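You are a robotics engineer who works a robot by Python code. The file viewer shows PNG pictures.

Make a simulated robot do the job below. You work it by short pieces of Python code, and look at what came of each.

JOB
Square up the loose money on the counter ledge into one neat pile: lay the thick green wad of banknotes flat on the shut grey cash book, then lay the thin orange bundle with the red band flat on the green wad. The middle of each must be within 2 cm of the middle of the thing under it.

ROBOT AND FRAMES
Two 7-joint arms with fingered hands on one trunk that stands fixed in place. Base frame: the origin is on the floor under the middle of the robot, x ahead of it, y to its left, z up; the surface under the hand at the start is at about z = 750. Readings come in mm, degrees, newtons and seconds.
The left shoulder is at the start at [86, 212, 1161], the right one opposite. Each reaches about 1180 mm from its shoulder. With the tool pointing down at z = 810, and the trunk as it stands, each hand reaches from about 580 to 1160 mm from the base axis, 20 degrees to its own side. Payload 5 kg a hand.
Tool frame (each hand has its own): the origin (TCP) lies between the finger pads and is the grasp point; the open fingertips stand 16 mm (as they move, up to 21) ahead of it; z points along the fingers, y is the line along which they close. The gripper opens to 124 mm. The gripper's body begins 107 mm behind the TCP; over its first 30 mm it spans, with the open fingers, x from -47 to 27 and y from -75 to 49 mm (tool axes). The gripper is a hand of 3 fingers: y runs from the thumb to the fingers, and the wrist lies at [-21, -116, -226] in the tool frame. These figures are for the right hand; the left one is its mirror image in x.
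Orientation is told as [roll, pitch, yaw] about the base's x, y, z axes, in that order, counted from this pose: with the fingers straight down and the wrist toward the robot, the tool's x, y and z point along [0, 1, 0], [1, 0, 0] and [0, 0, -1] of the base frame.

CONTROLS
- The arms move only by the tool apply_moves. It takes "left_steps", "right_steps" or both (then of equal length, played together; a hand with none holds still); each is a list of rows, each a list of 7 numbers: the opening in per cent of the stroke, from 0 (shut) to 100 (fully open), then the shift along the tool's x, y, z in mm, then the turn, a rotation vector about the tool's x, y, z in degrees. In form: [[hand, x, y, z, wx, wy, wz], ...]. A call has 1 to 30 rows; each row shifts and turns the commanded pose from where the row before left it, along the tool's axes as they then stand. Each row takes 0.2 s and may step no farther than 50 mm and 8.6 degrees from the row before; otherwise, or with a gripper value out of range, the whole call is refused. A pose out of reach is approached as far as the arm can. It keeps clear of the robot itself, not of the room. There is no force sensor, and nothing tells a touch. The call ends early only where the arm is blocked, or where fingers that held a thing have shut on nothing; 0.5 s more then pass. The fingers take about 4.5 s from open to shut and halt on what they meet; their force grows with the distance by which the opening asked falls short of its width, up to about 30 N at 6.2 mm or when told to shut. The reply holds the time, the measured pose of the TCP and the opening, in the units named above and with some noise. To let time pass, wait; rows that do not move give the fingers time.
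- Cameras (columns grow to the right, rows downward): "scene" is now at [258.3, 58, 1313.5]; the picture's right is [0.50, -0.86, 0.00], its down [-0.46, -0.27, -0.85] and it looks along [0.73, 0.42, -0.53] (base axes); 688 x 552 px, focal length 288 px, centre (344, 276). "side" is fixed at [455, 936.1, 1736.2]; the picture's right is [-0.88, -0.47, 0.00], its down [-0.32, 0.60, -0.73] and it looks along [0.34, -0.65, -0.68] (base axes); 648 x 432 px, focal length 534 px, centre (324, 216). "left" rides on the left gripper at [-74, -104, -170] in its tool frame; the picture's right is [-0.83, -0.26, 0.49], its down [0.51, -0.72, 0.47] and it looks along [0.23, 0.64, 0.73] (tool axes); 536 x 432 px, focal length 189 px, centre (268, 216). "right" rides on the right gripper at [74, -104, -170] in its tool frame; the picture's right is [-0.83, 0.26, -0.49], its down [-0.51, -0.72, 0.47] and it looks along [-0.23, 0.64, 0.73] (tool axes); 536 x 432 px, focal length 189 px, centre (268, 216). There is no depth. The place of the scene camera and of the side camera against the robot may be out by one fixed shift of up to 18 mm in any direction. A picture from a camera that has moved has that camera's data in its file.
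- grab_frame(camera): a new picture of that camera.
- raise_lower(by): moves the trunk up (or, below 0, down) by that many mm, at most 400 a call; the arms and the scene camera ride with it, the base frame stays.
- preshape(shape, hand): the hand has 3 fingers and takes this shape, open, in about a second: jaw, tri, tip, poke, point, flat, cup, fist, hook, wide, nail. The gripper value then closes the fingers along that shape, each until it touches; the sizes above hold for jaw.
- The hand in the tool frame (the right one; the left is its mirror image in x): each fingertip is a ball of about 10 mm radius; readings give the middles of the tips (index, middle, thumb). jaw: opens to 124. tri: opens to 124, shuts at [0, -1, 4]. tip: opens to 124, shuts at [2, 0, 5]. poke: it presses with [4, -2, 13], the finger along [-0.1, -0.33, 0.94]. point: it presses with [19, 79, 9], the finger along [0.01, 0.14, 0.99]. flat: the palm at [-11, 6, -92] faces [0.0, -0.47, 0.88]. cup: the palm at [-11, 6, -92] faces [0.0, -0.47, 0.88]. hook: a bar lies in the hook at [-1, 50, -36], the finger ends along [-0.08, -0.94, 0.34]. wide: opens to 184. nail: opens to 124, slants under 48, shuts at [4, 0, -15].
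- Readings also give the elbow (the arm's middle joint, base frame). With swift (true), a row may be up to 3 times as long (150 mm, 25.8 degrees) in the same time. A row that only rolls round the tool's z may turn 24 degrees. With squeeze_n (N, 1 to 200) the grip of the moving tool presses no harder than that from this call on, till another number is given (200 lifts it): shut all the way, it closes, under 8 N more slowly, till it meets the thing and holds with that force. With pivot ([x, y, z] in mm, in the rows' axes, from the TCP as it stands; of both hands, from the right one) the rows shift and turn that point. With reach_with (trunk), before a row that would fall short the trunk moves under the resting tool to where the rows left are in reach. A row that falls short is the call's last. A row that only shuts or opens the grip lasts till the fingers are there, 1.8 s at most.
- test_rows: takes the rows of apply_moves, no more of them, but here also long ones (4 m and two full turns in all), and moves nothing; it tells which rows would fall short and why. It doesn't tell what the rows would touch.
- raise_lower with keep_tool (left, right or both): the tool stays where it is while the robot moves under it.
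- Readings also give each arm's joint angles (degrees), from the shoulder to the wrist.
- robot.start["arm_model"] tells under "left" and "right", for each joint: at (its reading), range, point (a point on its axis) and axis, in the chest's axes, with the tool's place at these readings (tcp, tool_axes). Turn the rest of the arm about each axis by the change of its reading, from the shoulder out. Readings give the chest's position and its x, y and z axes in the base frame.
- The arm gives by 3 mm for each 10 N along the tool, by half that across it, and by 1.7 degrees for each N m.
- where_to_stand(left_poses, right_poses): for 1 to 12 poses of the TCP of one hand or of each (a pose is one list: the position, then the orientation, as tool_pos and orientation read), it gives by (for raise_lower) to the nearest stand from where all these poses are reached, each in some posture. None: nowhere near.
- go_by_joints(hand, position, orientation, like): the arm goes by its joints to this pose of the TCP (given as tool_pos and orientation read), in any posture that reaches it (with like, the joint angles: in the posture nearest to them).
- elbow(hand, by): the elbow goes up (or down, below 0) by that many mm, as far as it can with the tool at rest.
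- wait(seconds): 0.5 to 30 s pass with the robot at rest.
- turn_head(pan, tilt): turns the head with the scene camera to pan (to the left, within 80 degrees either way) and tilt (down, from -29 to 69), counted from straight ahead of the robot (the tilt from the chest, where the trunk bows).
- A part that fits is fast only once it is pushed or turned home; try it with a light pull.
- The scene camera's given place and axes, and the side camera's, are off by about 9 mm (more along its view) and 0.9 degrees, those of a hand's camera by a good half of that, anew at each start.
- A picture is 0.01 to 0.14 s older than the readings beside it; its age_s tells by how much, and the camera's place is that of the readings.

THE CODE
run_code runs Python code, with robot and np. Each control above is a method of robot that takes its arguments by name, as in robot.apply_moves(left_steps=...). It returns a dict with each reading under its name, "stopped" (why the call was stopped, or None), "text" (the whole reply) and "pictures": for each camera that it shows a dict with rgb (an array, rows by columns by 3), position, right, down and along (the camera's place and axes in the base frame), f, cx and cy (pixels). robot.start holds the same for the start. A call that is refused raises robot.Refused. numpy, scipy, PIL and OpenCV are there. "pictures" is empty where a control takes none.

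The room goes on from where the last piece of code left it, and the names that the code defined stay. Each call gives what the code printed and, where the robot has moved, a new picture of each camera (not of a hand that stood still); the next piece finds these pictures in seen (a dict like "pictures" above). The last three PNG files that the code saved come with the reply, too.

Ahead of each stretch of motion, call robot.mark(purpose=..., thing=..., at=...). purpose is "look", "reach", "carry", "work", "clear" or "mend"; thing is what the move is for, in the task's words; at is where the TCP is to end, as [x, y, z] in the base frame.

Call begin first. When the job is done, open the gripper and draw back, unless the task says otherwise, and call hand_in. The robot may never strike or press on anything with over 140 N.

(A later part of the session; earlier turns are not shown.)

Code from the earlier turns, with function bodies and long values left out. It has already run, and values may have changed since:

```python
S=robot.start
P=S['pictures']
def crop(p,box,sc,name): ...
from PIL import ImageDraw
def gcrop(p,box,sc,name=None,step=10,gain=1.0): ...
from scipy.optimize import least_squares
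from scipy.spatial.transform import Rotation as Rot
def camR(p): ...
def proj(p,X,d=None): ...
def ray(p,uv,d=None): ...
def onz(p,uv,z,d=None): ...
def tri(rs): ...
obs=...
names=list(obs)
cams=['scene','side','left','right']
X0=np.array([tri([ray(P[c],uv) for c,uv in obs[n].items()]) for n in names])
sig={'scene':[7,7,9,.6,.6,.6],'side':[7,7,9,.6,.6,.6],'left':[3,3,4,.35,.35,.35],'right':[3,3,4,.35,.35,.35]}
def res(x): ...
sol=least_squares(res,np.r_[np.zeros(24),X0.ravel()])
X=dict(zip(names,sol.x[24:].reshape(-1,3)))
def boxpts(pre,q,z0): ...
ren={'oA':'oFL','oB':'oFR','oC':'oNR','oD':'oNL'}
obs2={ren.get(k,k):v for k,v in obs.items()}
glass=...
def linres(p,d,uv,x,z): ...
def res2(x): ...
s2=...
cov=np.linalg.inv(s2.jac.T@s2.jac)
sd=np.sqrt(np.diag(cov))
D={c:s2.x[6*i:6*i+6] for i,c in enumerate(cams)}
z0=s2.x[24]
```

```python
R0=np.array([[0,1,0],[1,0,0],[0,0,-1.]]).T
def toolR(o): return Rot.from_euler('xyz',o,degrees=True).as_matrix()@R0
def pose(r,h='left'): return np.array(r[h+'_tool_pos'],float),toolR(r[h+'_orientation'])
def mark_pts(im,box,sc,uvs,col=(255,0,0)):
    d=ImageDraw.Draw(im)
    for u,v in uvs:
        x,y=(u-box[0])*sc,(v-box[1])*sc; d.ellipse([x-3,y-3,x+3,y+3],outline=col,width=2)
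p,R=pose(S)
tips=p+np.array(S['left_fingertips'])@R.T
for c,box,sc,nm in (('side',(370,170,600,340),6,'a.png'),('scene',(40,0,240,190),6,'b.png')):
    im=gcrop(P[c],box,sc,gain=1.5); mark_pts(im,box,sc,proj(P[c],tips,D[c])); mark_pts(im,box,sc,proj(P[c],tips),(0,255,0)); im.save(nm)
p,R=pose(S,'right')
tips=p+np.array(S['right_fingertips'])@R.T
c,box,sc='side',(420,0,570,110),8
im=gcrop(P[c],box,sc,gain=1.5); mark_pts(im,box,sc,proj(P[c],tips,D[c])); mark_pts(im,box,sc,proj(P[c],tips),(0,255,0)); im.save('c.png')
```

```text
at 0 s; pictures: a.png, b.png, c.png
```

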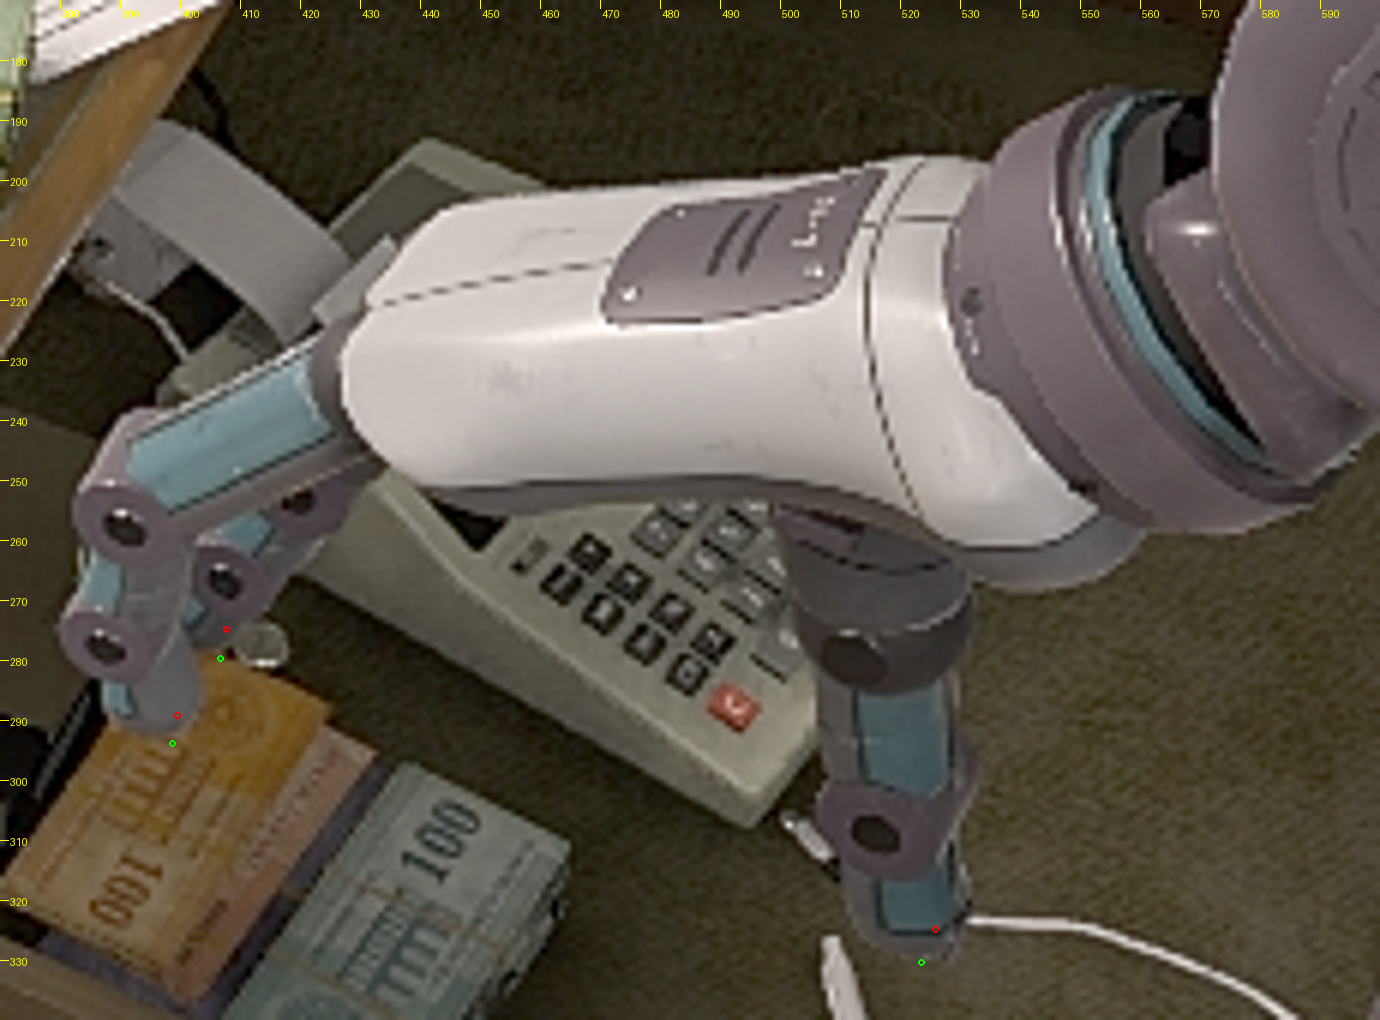

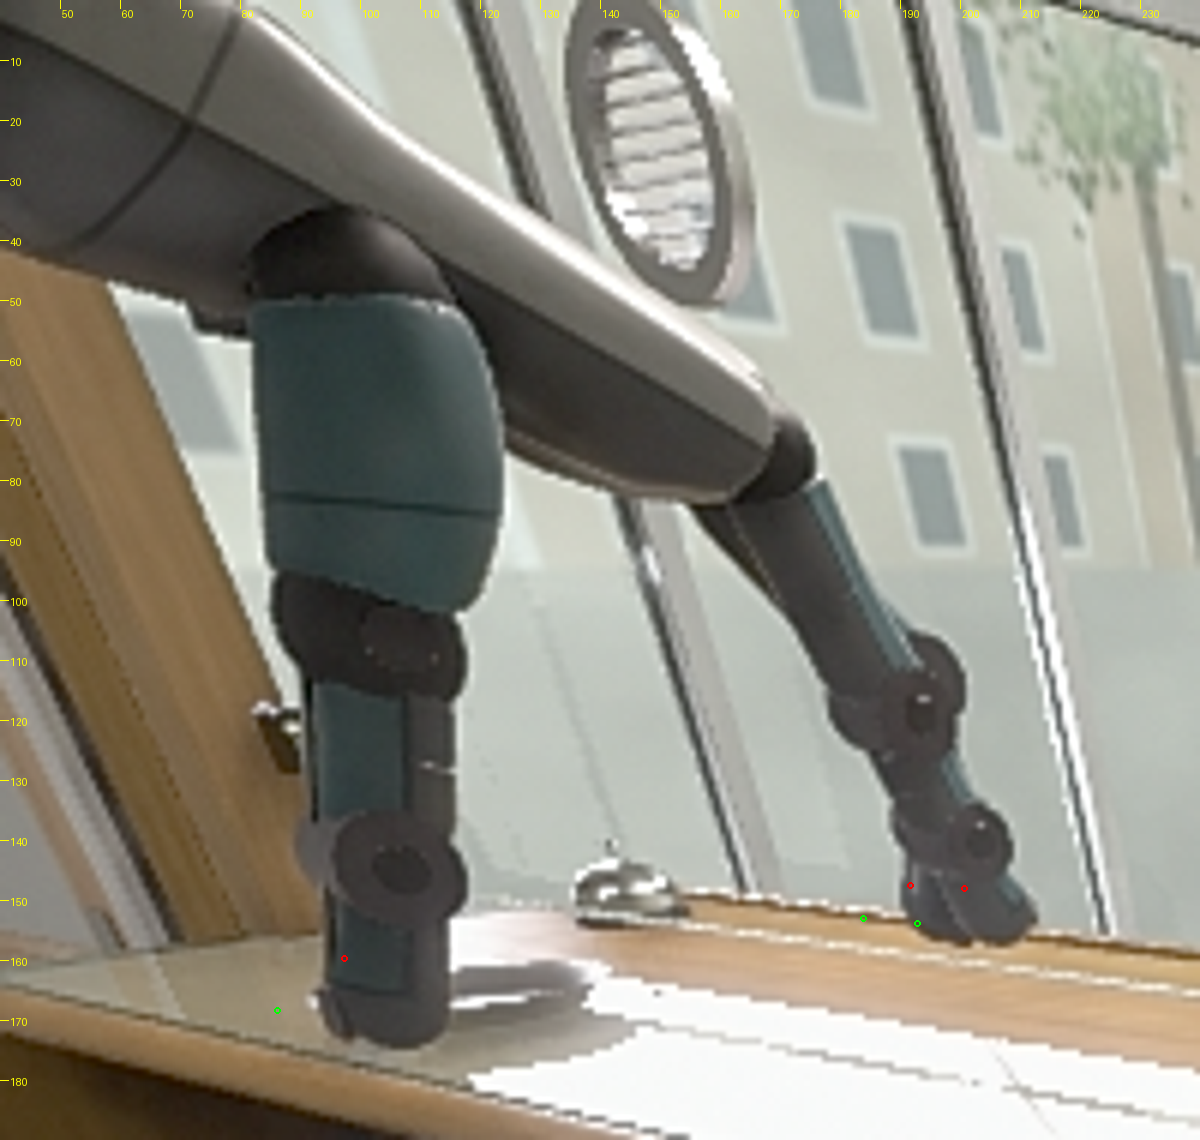

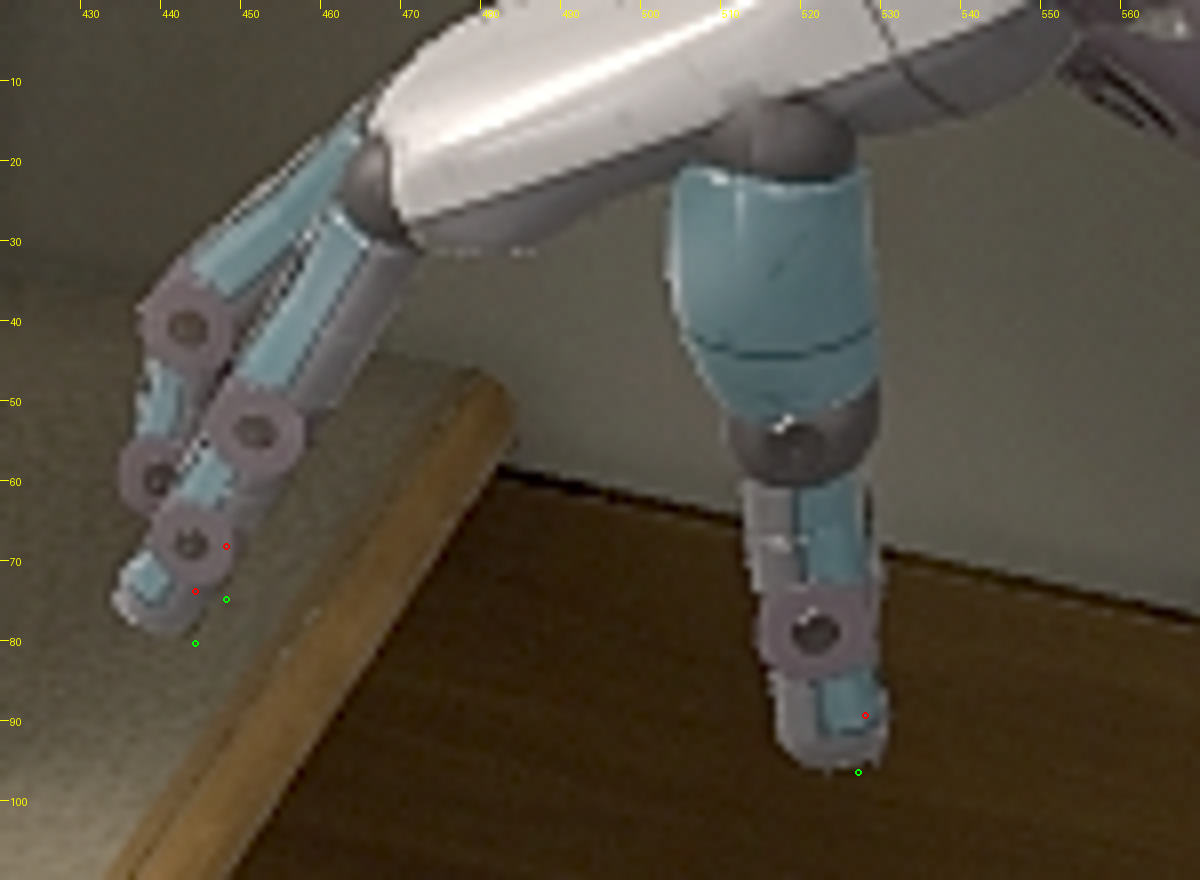

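```python
p,R=pose(S); tipsL=p+np.array(S['left_fingertips'])@R.T
p,R=pose(S,'right'); tipsR=p+np.array(S['right_fingertips'])@R.T
for c,box,sc,nm,tips in (('left',(190,150,320,360),5,'a.png',tipsL),('right',(225,160,345,350),6,'b.png',tipsR),('scene',(480,80,580,190),9,'c.png',tipsR)):
    im=gcrop(P[c],box,sc,gain=1.9); mark_pts(im,box,sc,proj(P[c],tips,D[c])); mark_pts(im,box,sc,proj(P[c],tips),(0,255,0)); im.save(nm)
```

```text
at 0 s; pictures: a.png, b.png, c.png
```

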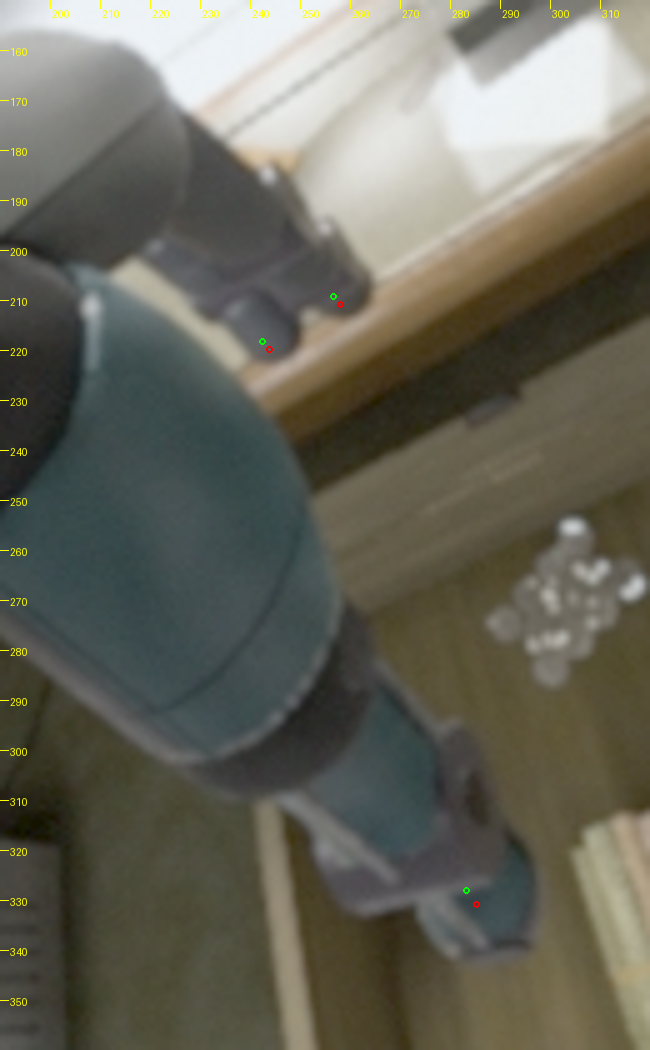

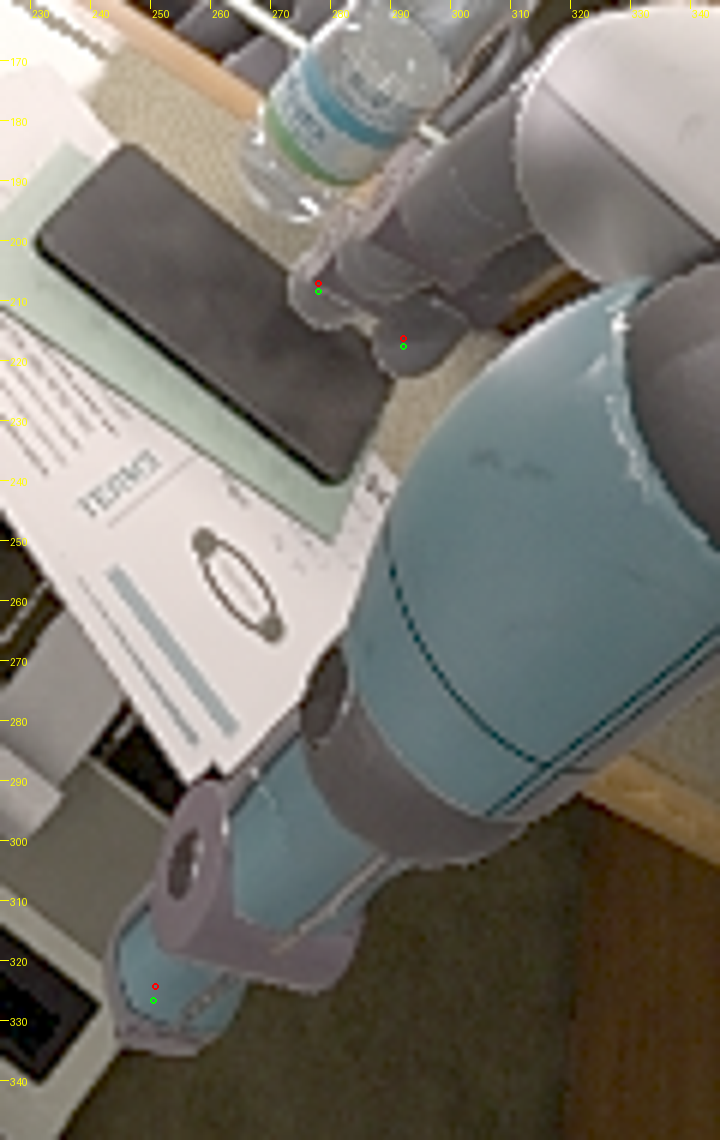

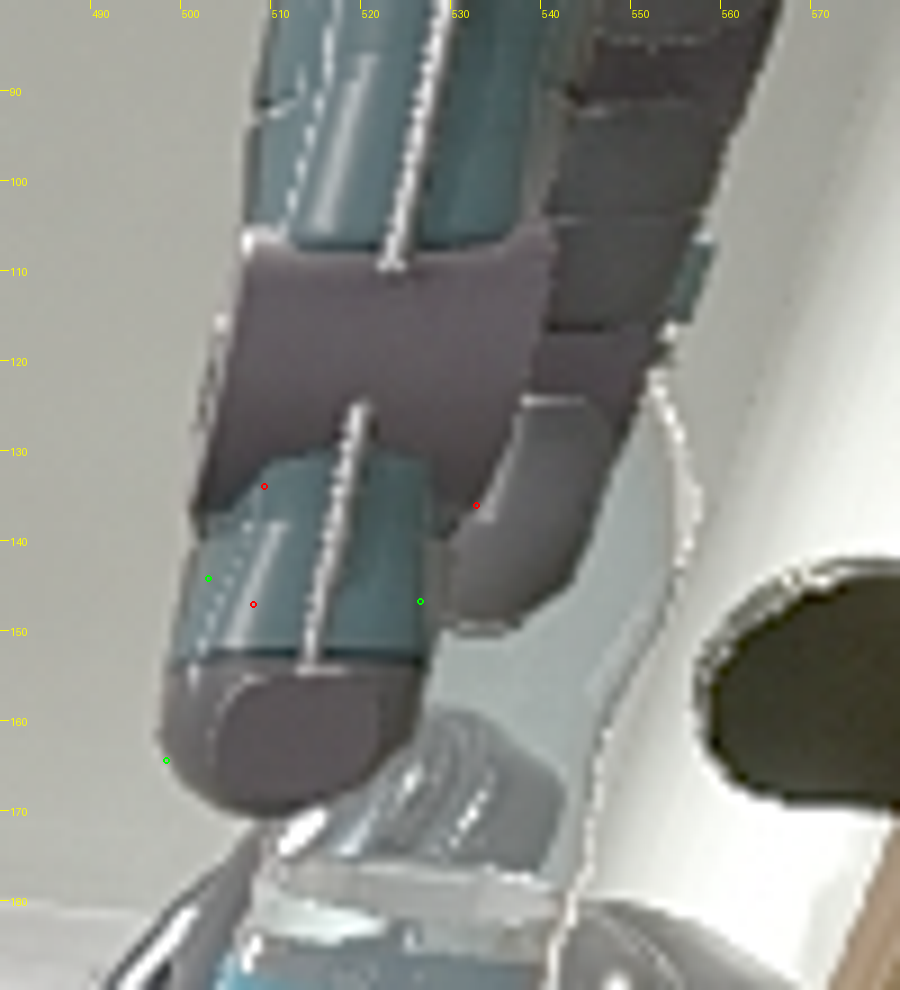

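```python
known=[('side',tipsL[2],(520.8,320.8)),('side',tipsL[1],(395.3,284.7)),('side',tipsL[0],(403.5,271.5)),('side',tipsR[2],(523.8,89.4)),('side',tipsR[0],(440,73.5)),
('scene',tipsL[2],(104.5,167)),('scene',tipsL[0],(205.3,151.3)),('scene',tipsL[1],(197.5,151)),('scene',tipsR[2],(512.5,157.5)),('scene',tipsR[1],(535,140.5)),
('left',tipsL[0],(256.5,205.5)),('left',tipsL[1],(242.5,215)),('left',tipsL[2],(285.5,331)),('right',tipsR[0],(280.3,207.3)),('right',tipsR[1],(294.3,215.5)),('right',tipsR[2],(254,324))]
def res3(x):
    D={c:x[6*i:6*i+6] for i,c in enumerate(cams)}
    return np.r_[res2(x),np.concatenate([(proj(P[c],Xk,D[c])-uv)/1.8 for c,Xk,uv in known])]
s3=least_squares(res3,s2.x)
sd=np.sqrt(np.diag(np.linalg.inv(s3.jac.T@s3.jac)))
print(s3.cost); print(s3.x[:24].reshape(4,6)); print(s3.x[24],sd[24]); print(s3.x[25:43].reshape(3,6)); print(sd[25:43].reshape(3,6)); print(s3.x[43:],sd[43:])
D={c:s3.x[6*i:6*i+6] for i,c in enumerate(cams)}
for c,Xk,uv in known: print(c,proj(P[c],Xk,D[c])-uv)
# finger joints of the left middle finger from the side view (outer disc at tool x ~ +16..+26 +10)
p,R=pose(S)
for nm,uv,tx in (('PIP',(390.5,257.7),31),('DIP',(387.7,277.7),28)):
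    c,v=ray(P['side'],uv,D['side']); ct,vt=R.T@(c-p),R.T@v; print(nm,ct+vt*(tx-ct[0])/vt[0])
for nm,uv,tx in (('idx PIP',(193.2,118),-18),('idx DIP',(203.4,140),-18),('MCP',(169,76),-8)):
    c,v=ray(P['scene'],uv,D['scene']); ct,vt=R.T@(c-p),R.T@v; print(nm,ct+vt*(tx-ct[0])/vt[0])
print(robot.where_to_stand(left_poses=[[759,257,1095,0,0,15],[883,366,1120,0,0,2.5],[866,637,1092,0,0,-47.6],[880,366,1145,0,0,2.5]])['text'])
print(robot.where_to_stand(right_poses=[[759,257,1095,0,0,15],[883,366,1120,0,0,2.5]])['text'])
```

```text
55.311406038680545
[[-15.2  10.6  -8.2  -0.2   0.2  -0.3]
 [  6.4   7.3   3.9   0.1   0.1  -0.5]
 [ -1.8   0.4   0.6   0.   -0.    0.2]
 [ -2.1   0.2  -3.9   0.3   0.3   0. ]]
1075.6938841017682 1.5334568077311235
[[883.2 369.    2.6 190.3 110.8  23.2]
 [753.  260.7  15.  138.4  72.3  26.8]
 [858.5 638.6 -47.6 139.9  68.    3.7]]
[[2.2 1.2 0.2 0.9 1.  0.7]
 [1.6 0.9 0.3 0.7 0.8 0.7]
 [2.4 2.  0.3 1.2 0.7 0.9]]
[ 949.2 1113.8] [3.4 2.3]
side [0.7 0.9]
side [0.4 1.9]
side [0.3 0.9]
side [ 0.9 -0.7]
side [ 1.2 -0. ]
scene [ 0.5 -1.7]
scene [0.1 0.3]
scene [-1.2  0. ]
scene [-0.5 -2.2]
scene [0.4 0.1]
left [1.4 3.4]
left [1.3 2.9]
left [-0.6 -2.8]
right [0.2 0.2]
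right [0.1 1.1]
right [ 0.4 -1.5]
PIP [ 31.   77.  -57.5]
DIP [ 28.   78.6 -19.9]
idx PIP [-18.   56.8 -45.1]
idx DIP [-18.   65.  -14.3]
MCP [ -8.   42.8 -96.4]
by: None
by: None
at 0 s; pictures: scene, side
```

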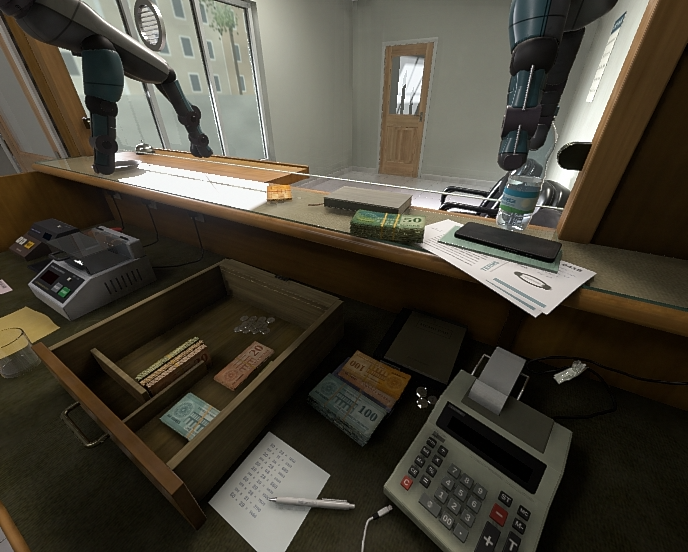

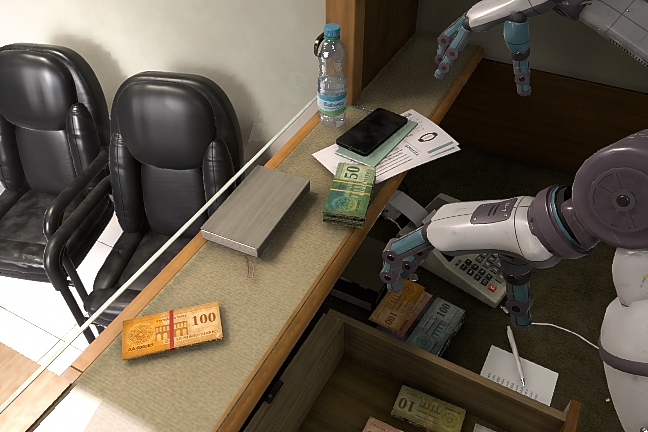

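```python
poses=[[753,261,1100,0,0,15],[877,369,1123,0,0,2.5],[858,638,1096,0,0,-47.6],[874,369,1146,0,0,2.5]]
for q in poses:
    print(q,robot.where_to_stand(left_poses=[q])['text'],robot.where_to_stand(right_poses=[q])['text'])
def row(pa,Ra,pb,Rb,g): return [float(g)]+list(map(float,Ra.T@(pb-pa)))+list(map(float,np.degrees(Rot.from_matrix(Ra.T@Rb).as_rotvec())))
for h in ('left','right'):
    pa,Ra=pose(S,h); rows=[]
    for q in poses:
        pb,Rb=np.array(q[:3],float),toolR(q[3:]); rows.append(row(pa,Ra,pb,Rb,80)); pa,Ra=pb,Rb
    print(h,robot.test_rows(**{h+'_steps':rows})['text'])
```

```text
[753, 261, 1100, 0, 0, 15] by: 0.0 by: 0.0
[877, 369, 1123, 0, 0, 2.5] by: 0.0 by: None
[858, 638, 1096, 0, 0, -47.6] by: None by: None
[874, 369, 1146, 0, 0, 2.5] by: 0.0 by: None
left every row is in reach
left fingertips at the last pose, as now bent (base frame): [[945.0, 361.0, 1143.0], [944.0, 386.0, 1142.0], [801.0, 365.0, 1145.0]]
right right hand would fall short: row 3, 4 (row 3: joint 2 at its end (1 is at the shoulder); short by 259.0 mm and 48.0 degrees; another posture of the arm reaches the last pose; with reach_with the robot looks for a place from which the rows are in reach)
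right fingertips at the last pose, as now bent (base frame): [[945.0, 381.0, 1142.0], [947.0, 356.0, 1141.0], [803.0, 366.0, 1144.0]]
at 0 s; pictures: scene, side
```

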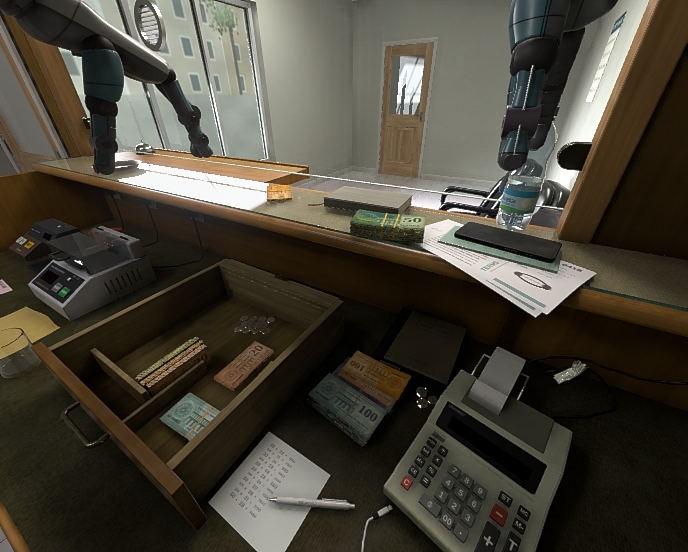

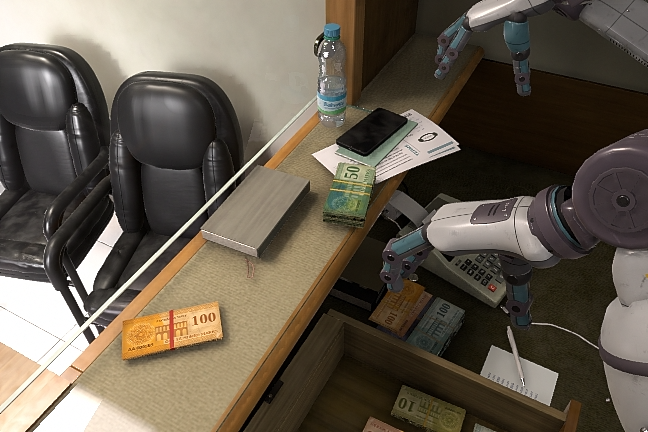

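```python
robot.mark(purpose='reach',thing='thick green wad of banknotes',at=[753,261,1100])
r=robot.preshape(shape='tip',hand='left'); print(r['text'])
g1=robot.grab_frame(camera='side')['pictures']['side']; g2=robot.grab_frame(camera='scene')['pictures']['scene']
gcrop(g1,(370,170,600,340),5,'a.png',gain=1.5); gcrop(g2,(40,0,240,190),5,'b.png',gain=1.5)
```

```text
t: 0.9
left_tool_pos: [493.1, 522.9, 1237.5]
left_orientation: [0.0, 0.0, 0.1]
left_opening: 118.9
left_shape: tip
left_fingertips: [[-0.9, 66.8, 4.9], [13.3, -3.7, -51.1], [1.5, -71.9, 1.8]]
left_joint angles: [30.2, 84.8, 50.8, 118.1, 91.9, -102.0, 24.6]
left_elbow: [107.5, 691.8, 1144.2]
right_tool_pos: [596.2, 72.5, 1268.6]
right_orientation: [0.0, -0.1, 0.0]
right_opening: 123.5
right_shape: jaw
right_fingertips: [[8.4, 71.0, 4.0], [-16.1, 71.6, 5.1], [-0.2, -71.4, 1.3]]
right_joint angles: [138.2, 20.0, -62.5, 111.2, -102.9, 115.0, -96.5]
right_elbow: [524.0, -347.3, 1302.7]
trunk travel left (down, up): [-354.0, 210.0]
chest position: [68.9, 0.0, 1171.6]
chest axes: [[0.8447, 0.0, -0.5352], [0.0, 1.0, 0.0], [0.5352, 0.0, 0.8447]]
head pan, tilt: [30.1, 32.2]
at 1 s; pictures: scene, left, side, a.png, b.png
```

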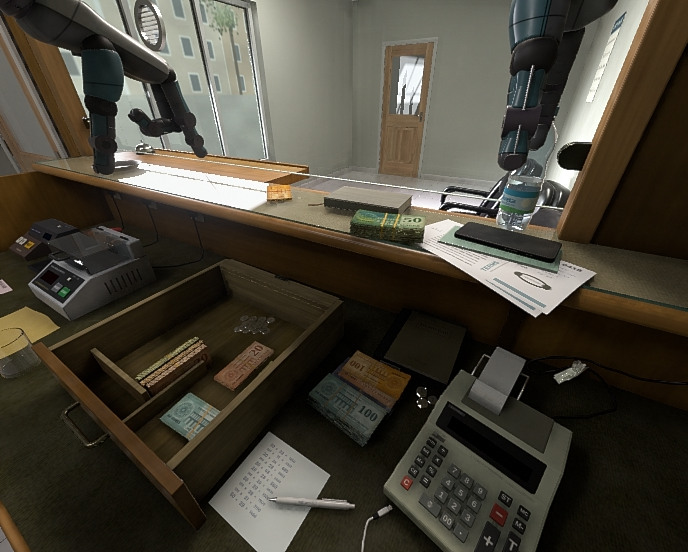

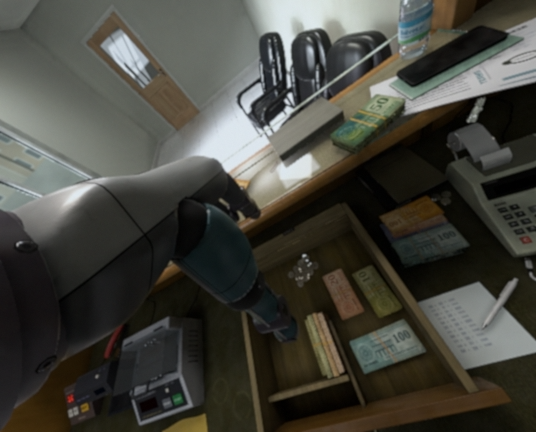

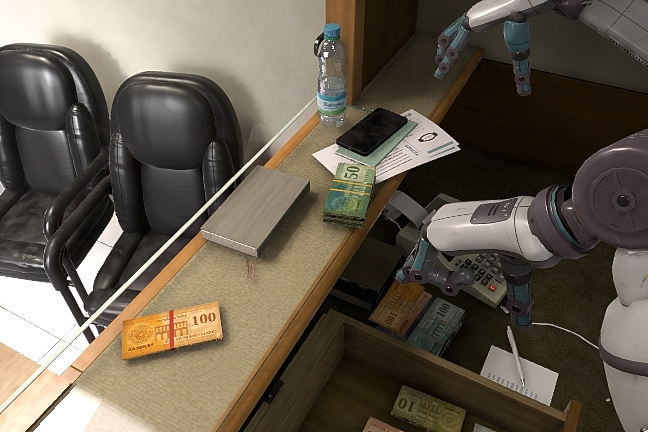

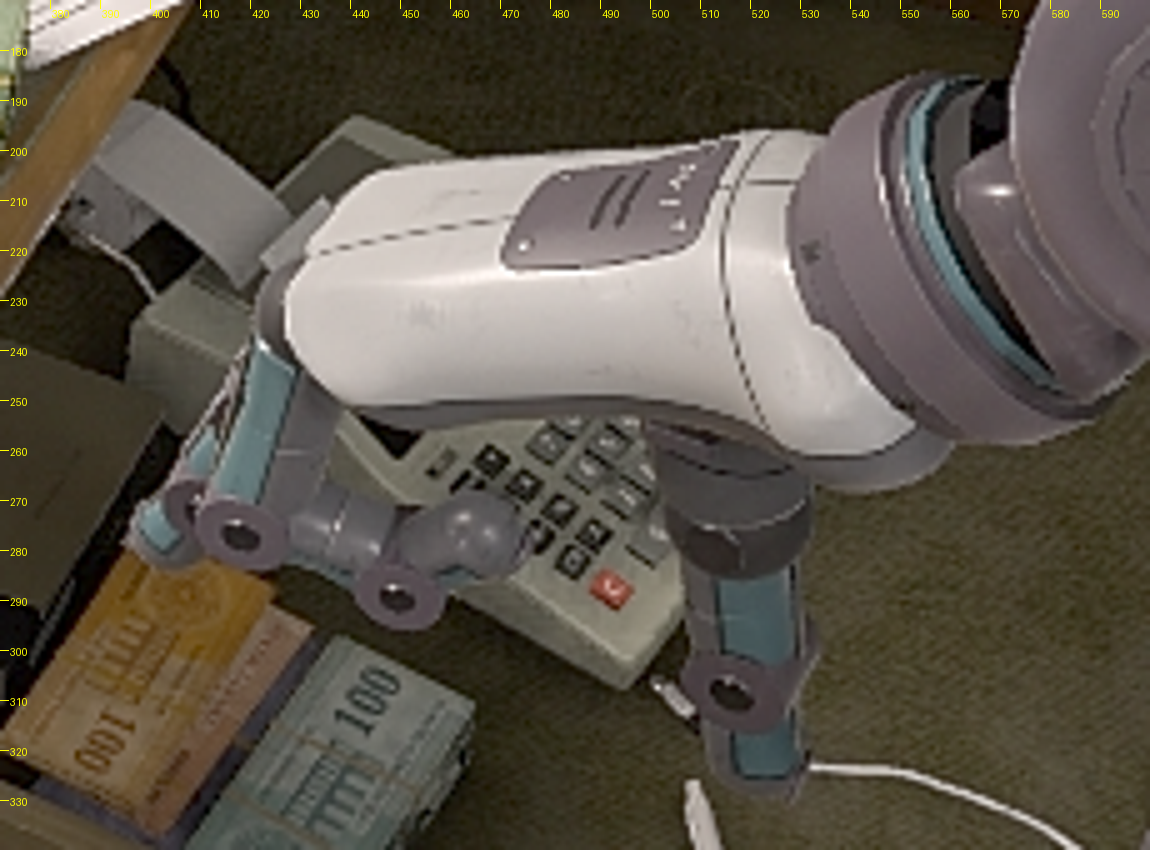

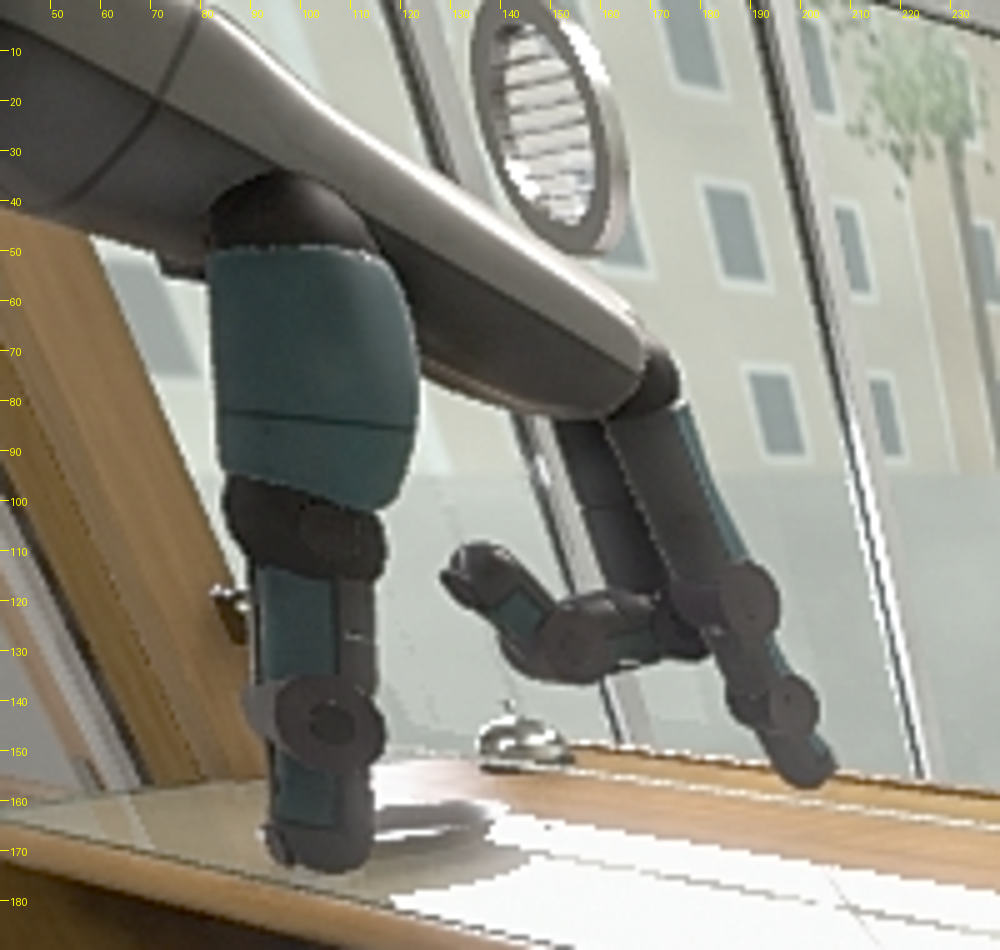

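```python
from scipy.spatial.transform import Slerp
from scipy.interpolate import PchipInterpolator
p,R=pose(r)
for nm,uv,tx in (('mid PIP',(418,277),28),('mid DIP',(449.3,289.5),26)):
    c,v=ray(g1,uv,D['side']); ct,vt=R.T@(c-p),R.T@v; print(nm,ct+vt*(tx-ct[0])/vt[0])
cmd={'p':np.array([493.15,522.9,1237.5]),'o':np.array([0,0,0.1])}
def plan(way,g,step=38,astep=6,n=None,ease=True):
    W=np.array([np.r_[cmd['p'],cmd['o']]]+[np.array(w,float) for w in way])
    d=np.maximum(np.linalg.norm(np.diff(W[:,:3],axis=0),axis=1)/step,np.linalg.norm(np.diff(W[:,3:],axis=0),axis=1)/astep)
    s=np.r_[0,np.cumsum(np.maximum(d,1e-3))]; f=PchipInterpolator(s,W,axis=0)
    if n is None: n=max(1,int(np.ceil(s[-1]*(1.3 if ease else 1))))
    t=np.linspace(0,1,n+1)
    if ease: t=0.4*t+0.6*(3*t**2-2*t**3)
    Q=f(t*s[-1]); gs=np.broadcast_to(g,(n,)) if np.ndim(g)==0 else np.interp(np.linspace(0,1,n),np.linspace(0,1,len(g)),g)
    return [row(Q[i,:3],toolR(Q[i,3:]),Q[i+1,:3],toolR(Q[i+1,3:]),gs[i]) for i in range(n)],W[-1]
def show(r):
    print('t',r['t'],'stopped',r['stopped']); print('cmd',cmd['p'],cmd['o'])
    for k in ('left_tool_pos','left_orientation','left_opening','left_fingertips','left_joint angles','left_elbow','chest position'): print(k,r[k])
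def go(way,g,kw={},**k):
    rows,end=plan(way,g,**k); r=robot.apply_moves(left_steps=rows,**kw)
    cmd['p'],cmd['o']=end[:3].copy(),end[3:].copy(); show(r); return r
r1=go([[752,261,1150,0,0,15]],76)
```

```text
mid PIP [ 28.   44.4 -39.6]
mid DIP [ 26.    8.9 -35.8]
t 4.0 stopped None
cmd [ 752.  261. 1150.] [ 0.  0. 15.]
left_tool_pos [751.3, 259.9, 1152.0]
left_orientation [0.0, 0.1, 14.9]
left_opening 93.0
left_fingertips [[-0.5, 57.5, 5.2], [12.2, -4.0, -57.3], [-0.2, -58.3, 2.6]]
left_joint angles [-2.0, 133.7, 44.5, 109.4, 88.2, -64.1, 71.3]
left_elbow [304.5, 538.7, 1435.4]
chest position [69.2, -0.1, 1171.4]
at 4 s; pictures: scene, left, side
```

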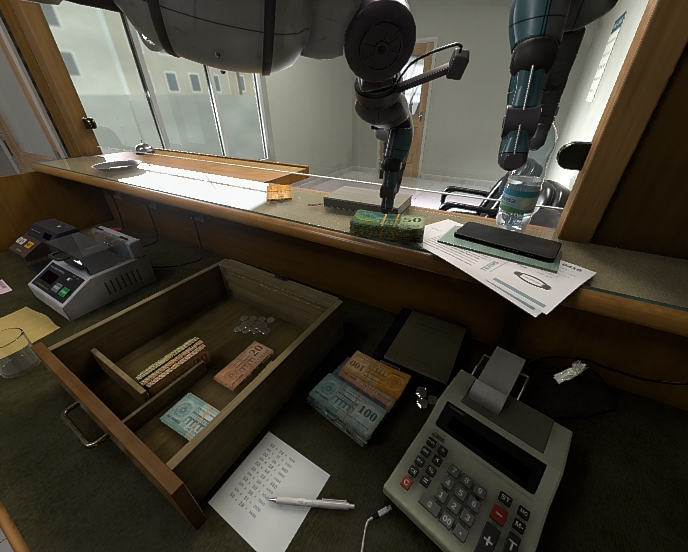

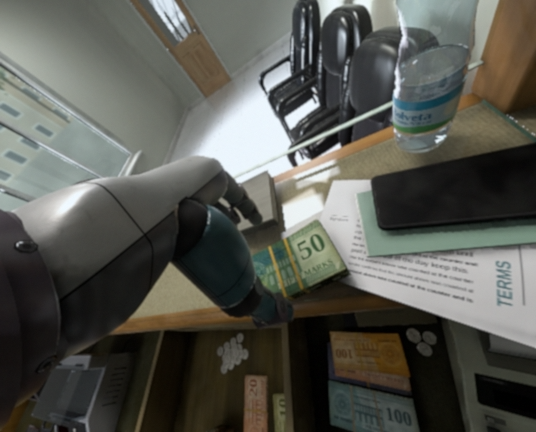

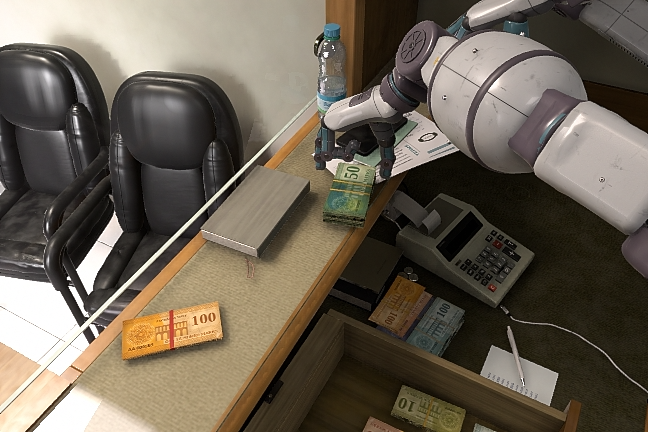

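```python
def grab(cs=('side','scene','left','right')):
    o={}
    for c in cs:
        rr=robot.grab_frame(camera=c); o[c]=rr['pictures'][c]
    return o,rr
P1,rr=grab(); print(rr['text'])
xs=s3.x.copy()
def model(x): return {**boxpts('b',x[25:31],x[24]),**boxpts('g',x[31:37],x[24]),**boxpts('o',x[37:43],x[24])}
def tipsW(r):
    p,R=pose(r); return p+np.array(r['left_fingertips'])@R.T
def over(Pp,c,box,sc,nm,r,pts=None,gain=1.4):
    im=gcrop(Pp[c],box,sc,gain=gain)
    if pts is None: pts=list(model(xs).values())
    if len(pts): mark_pts(im,box,sc,proj(Pp[c],np.array(pts),D[c]))
    mark_pts(im,box,sc,proj(Pp[c],tipsW(r),D[c]),(0,255,0)); im.save(nm)
over(P1,'side',(295,85,415,235),8,'a.png',r1)
over(P1,'left',(210,150,380,340),6,'b.png',r1)
over(P1,'right',(70,60,240,220),7,'c.png',r1)
```

```text
taken
at 4 s; pictures: a.png, b.png, c.png
```

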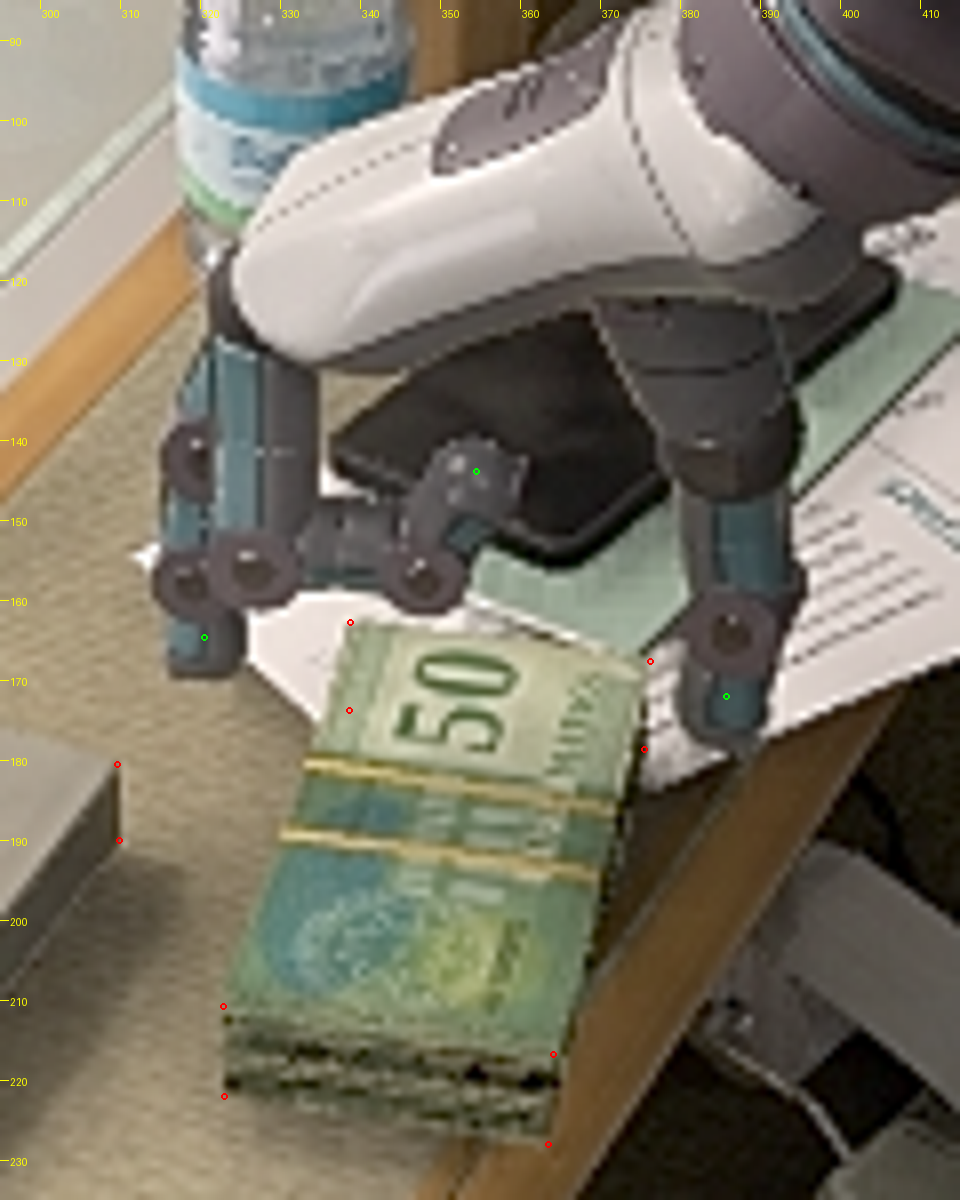

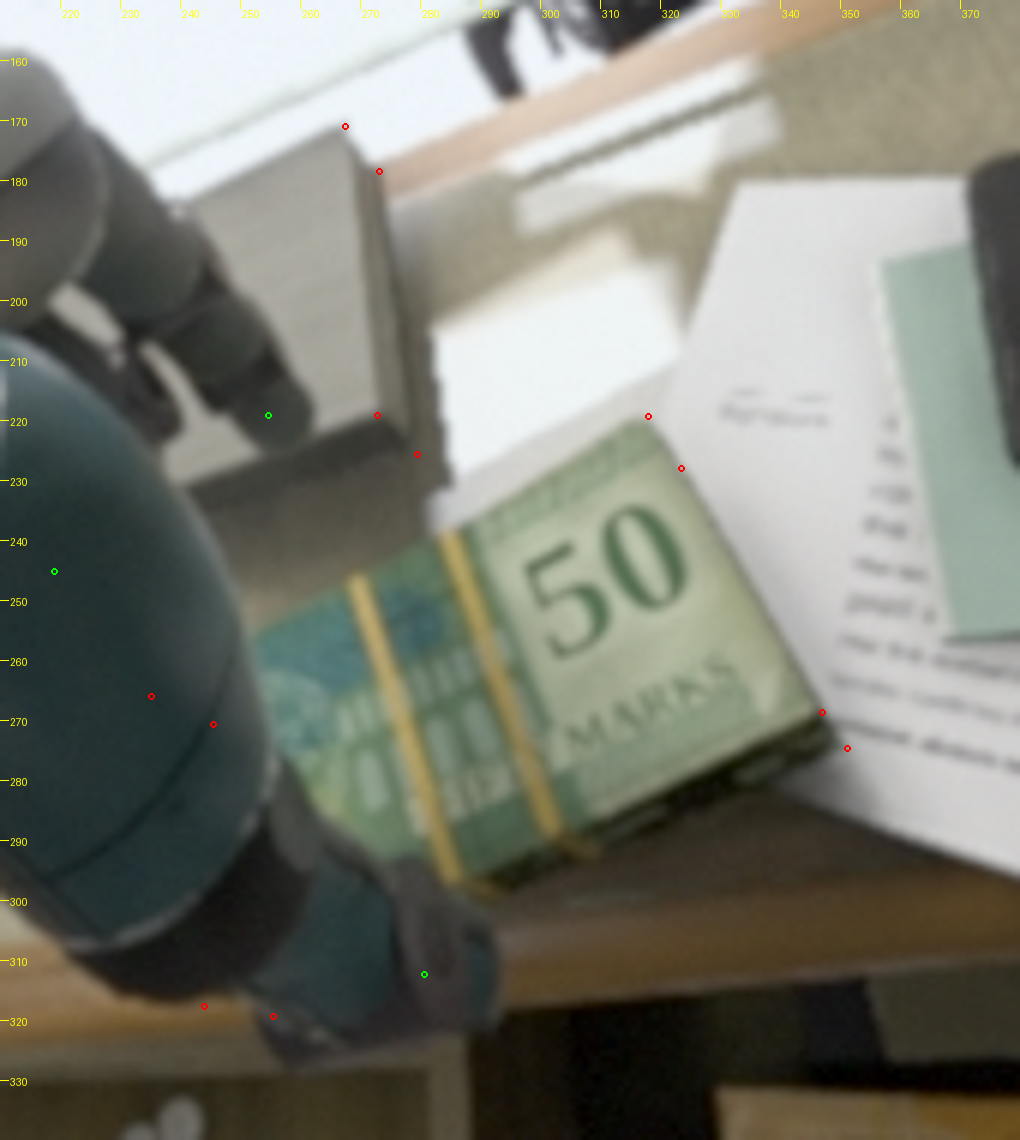

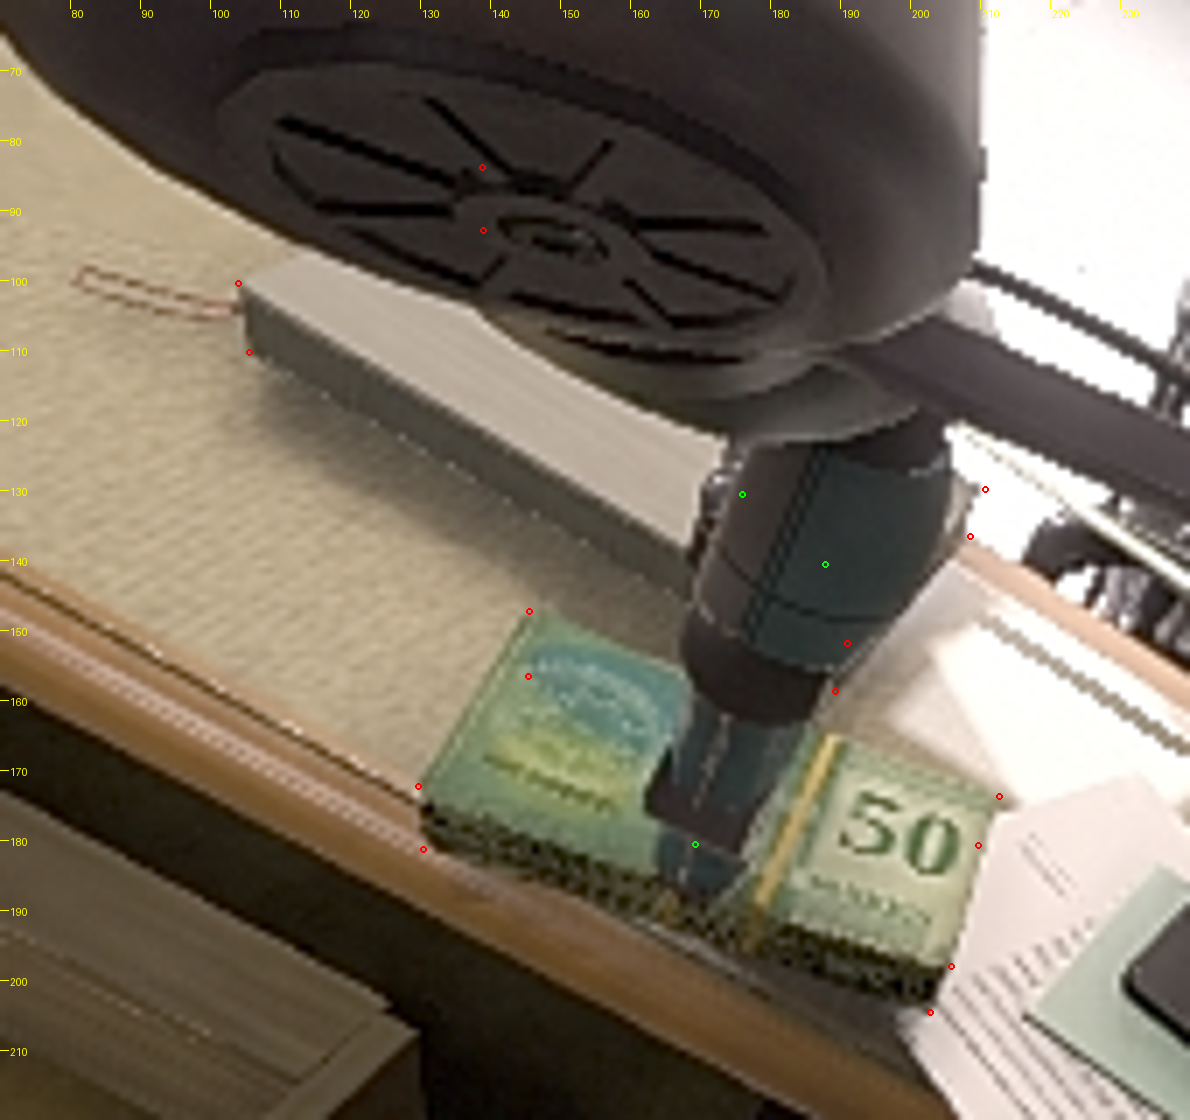

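```python
rows,end=plan([[753.3,261.5,1094.5,0,0,15]],76,step=18)
rows+=[[0,0,0,0,0,0,0]]
r2=robot.apply_moves(left_steps=rows,squeeze_n=18); cmd['p'],cmd['o']=end[:3].copy(),end[3:].copy(); show(r2)
P2,_=grab()
over(P2,'side',(295,105,415,245),8,'a.png',r2)
over(P2,'left',(210,130,400,340),5,'b.png',r2)
```

```text
t 7.3 stopped None
cmd [ 753.3  261.5 1094.5] [ 0.  0. 15.]
left_tool_pos [751.8, 261.0, 1094.9]
left_orientation [0.1, -0.1, 15.0]
left_opening 64.2
left_fingertips [[0.0, 42.7, 4.6], [13.2, -4.4, -63.6], [0.4, -42.1, 2.8]]
left_joint angles [-5.4, 133.0, 42.9, 112.2, 82.4, -61.5, 76.2]
left_elbow [317.0, 544.4, 1417.7]
chest position [68.9, 0.0, 1171.6]
at 7 s; pictures: scene, left, side, a.png, b.png
```

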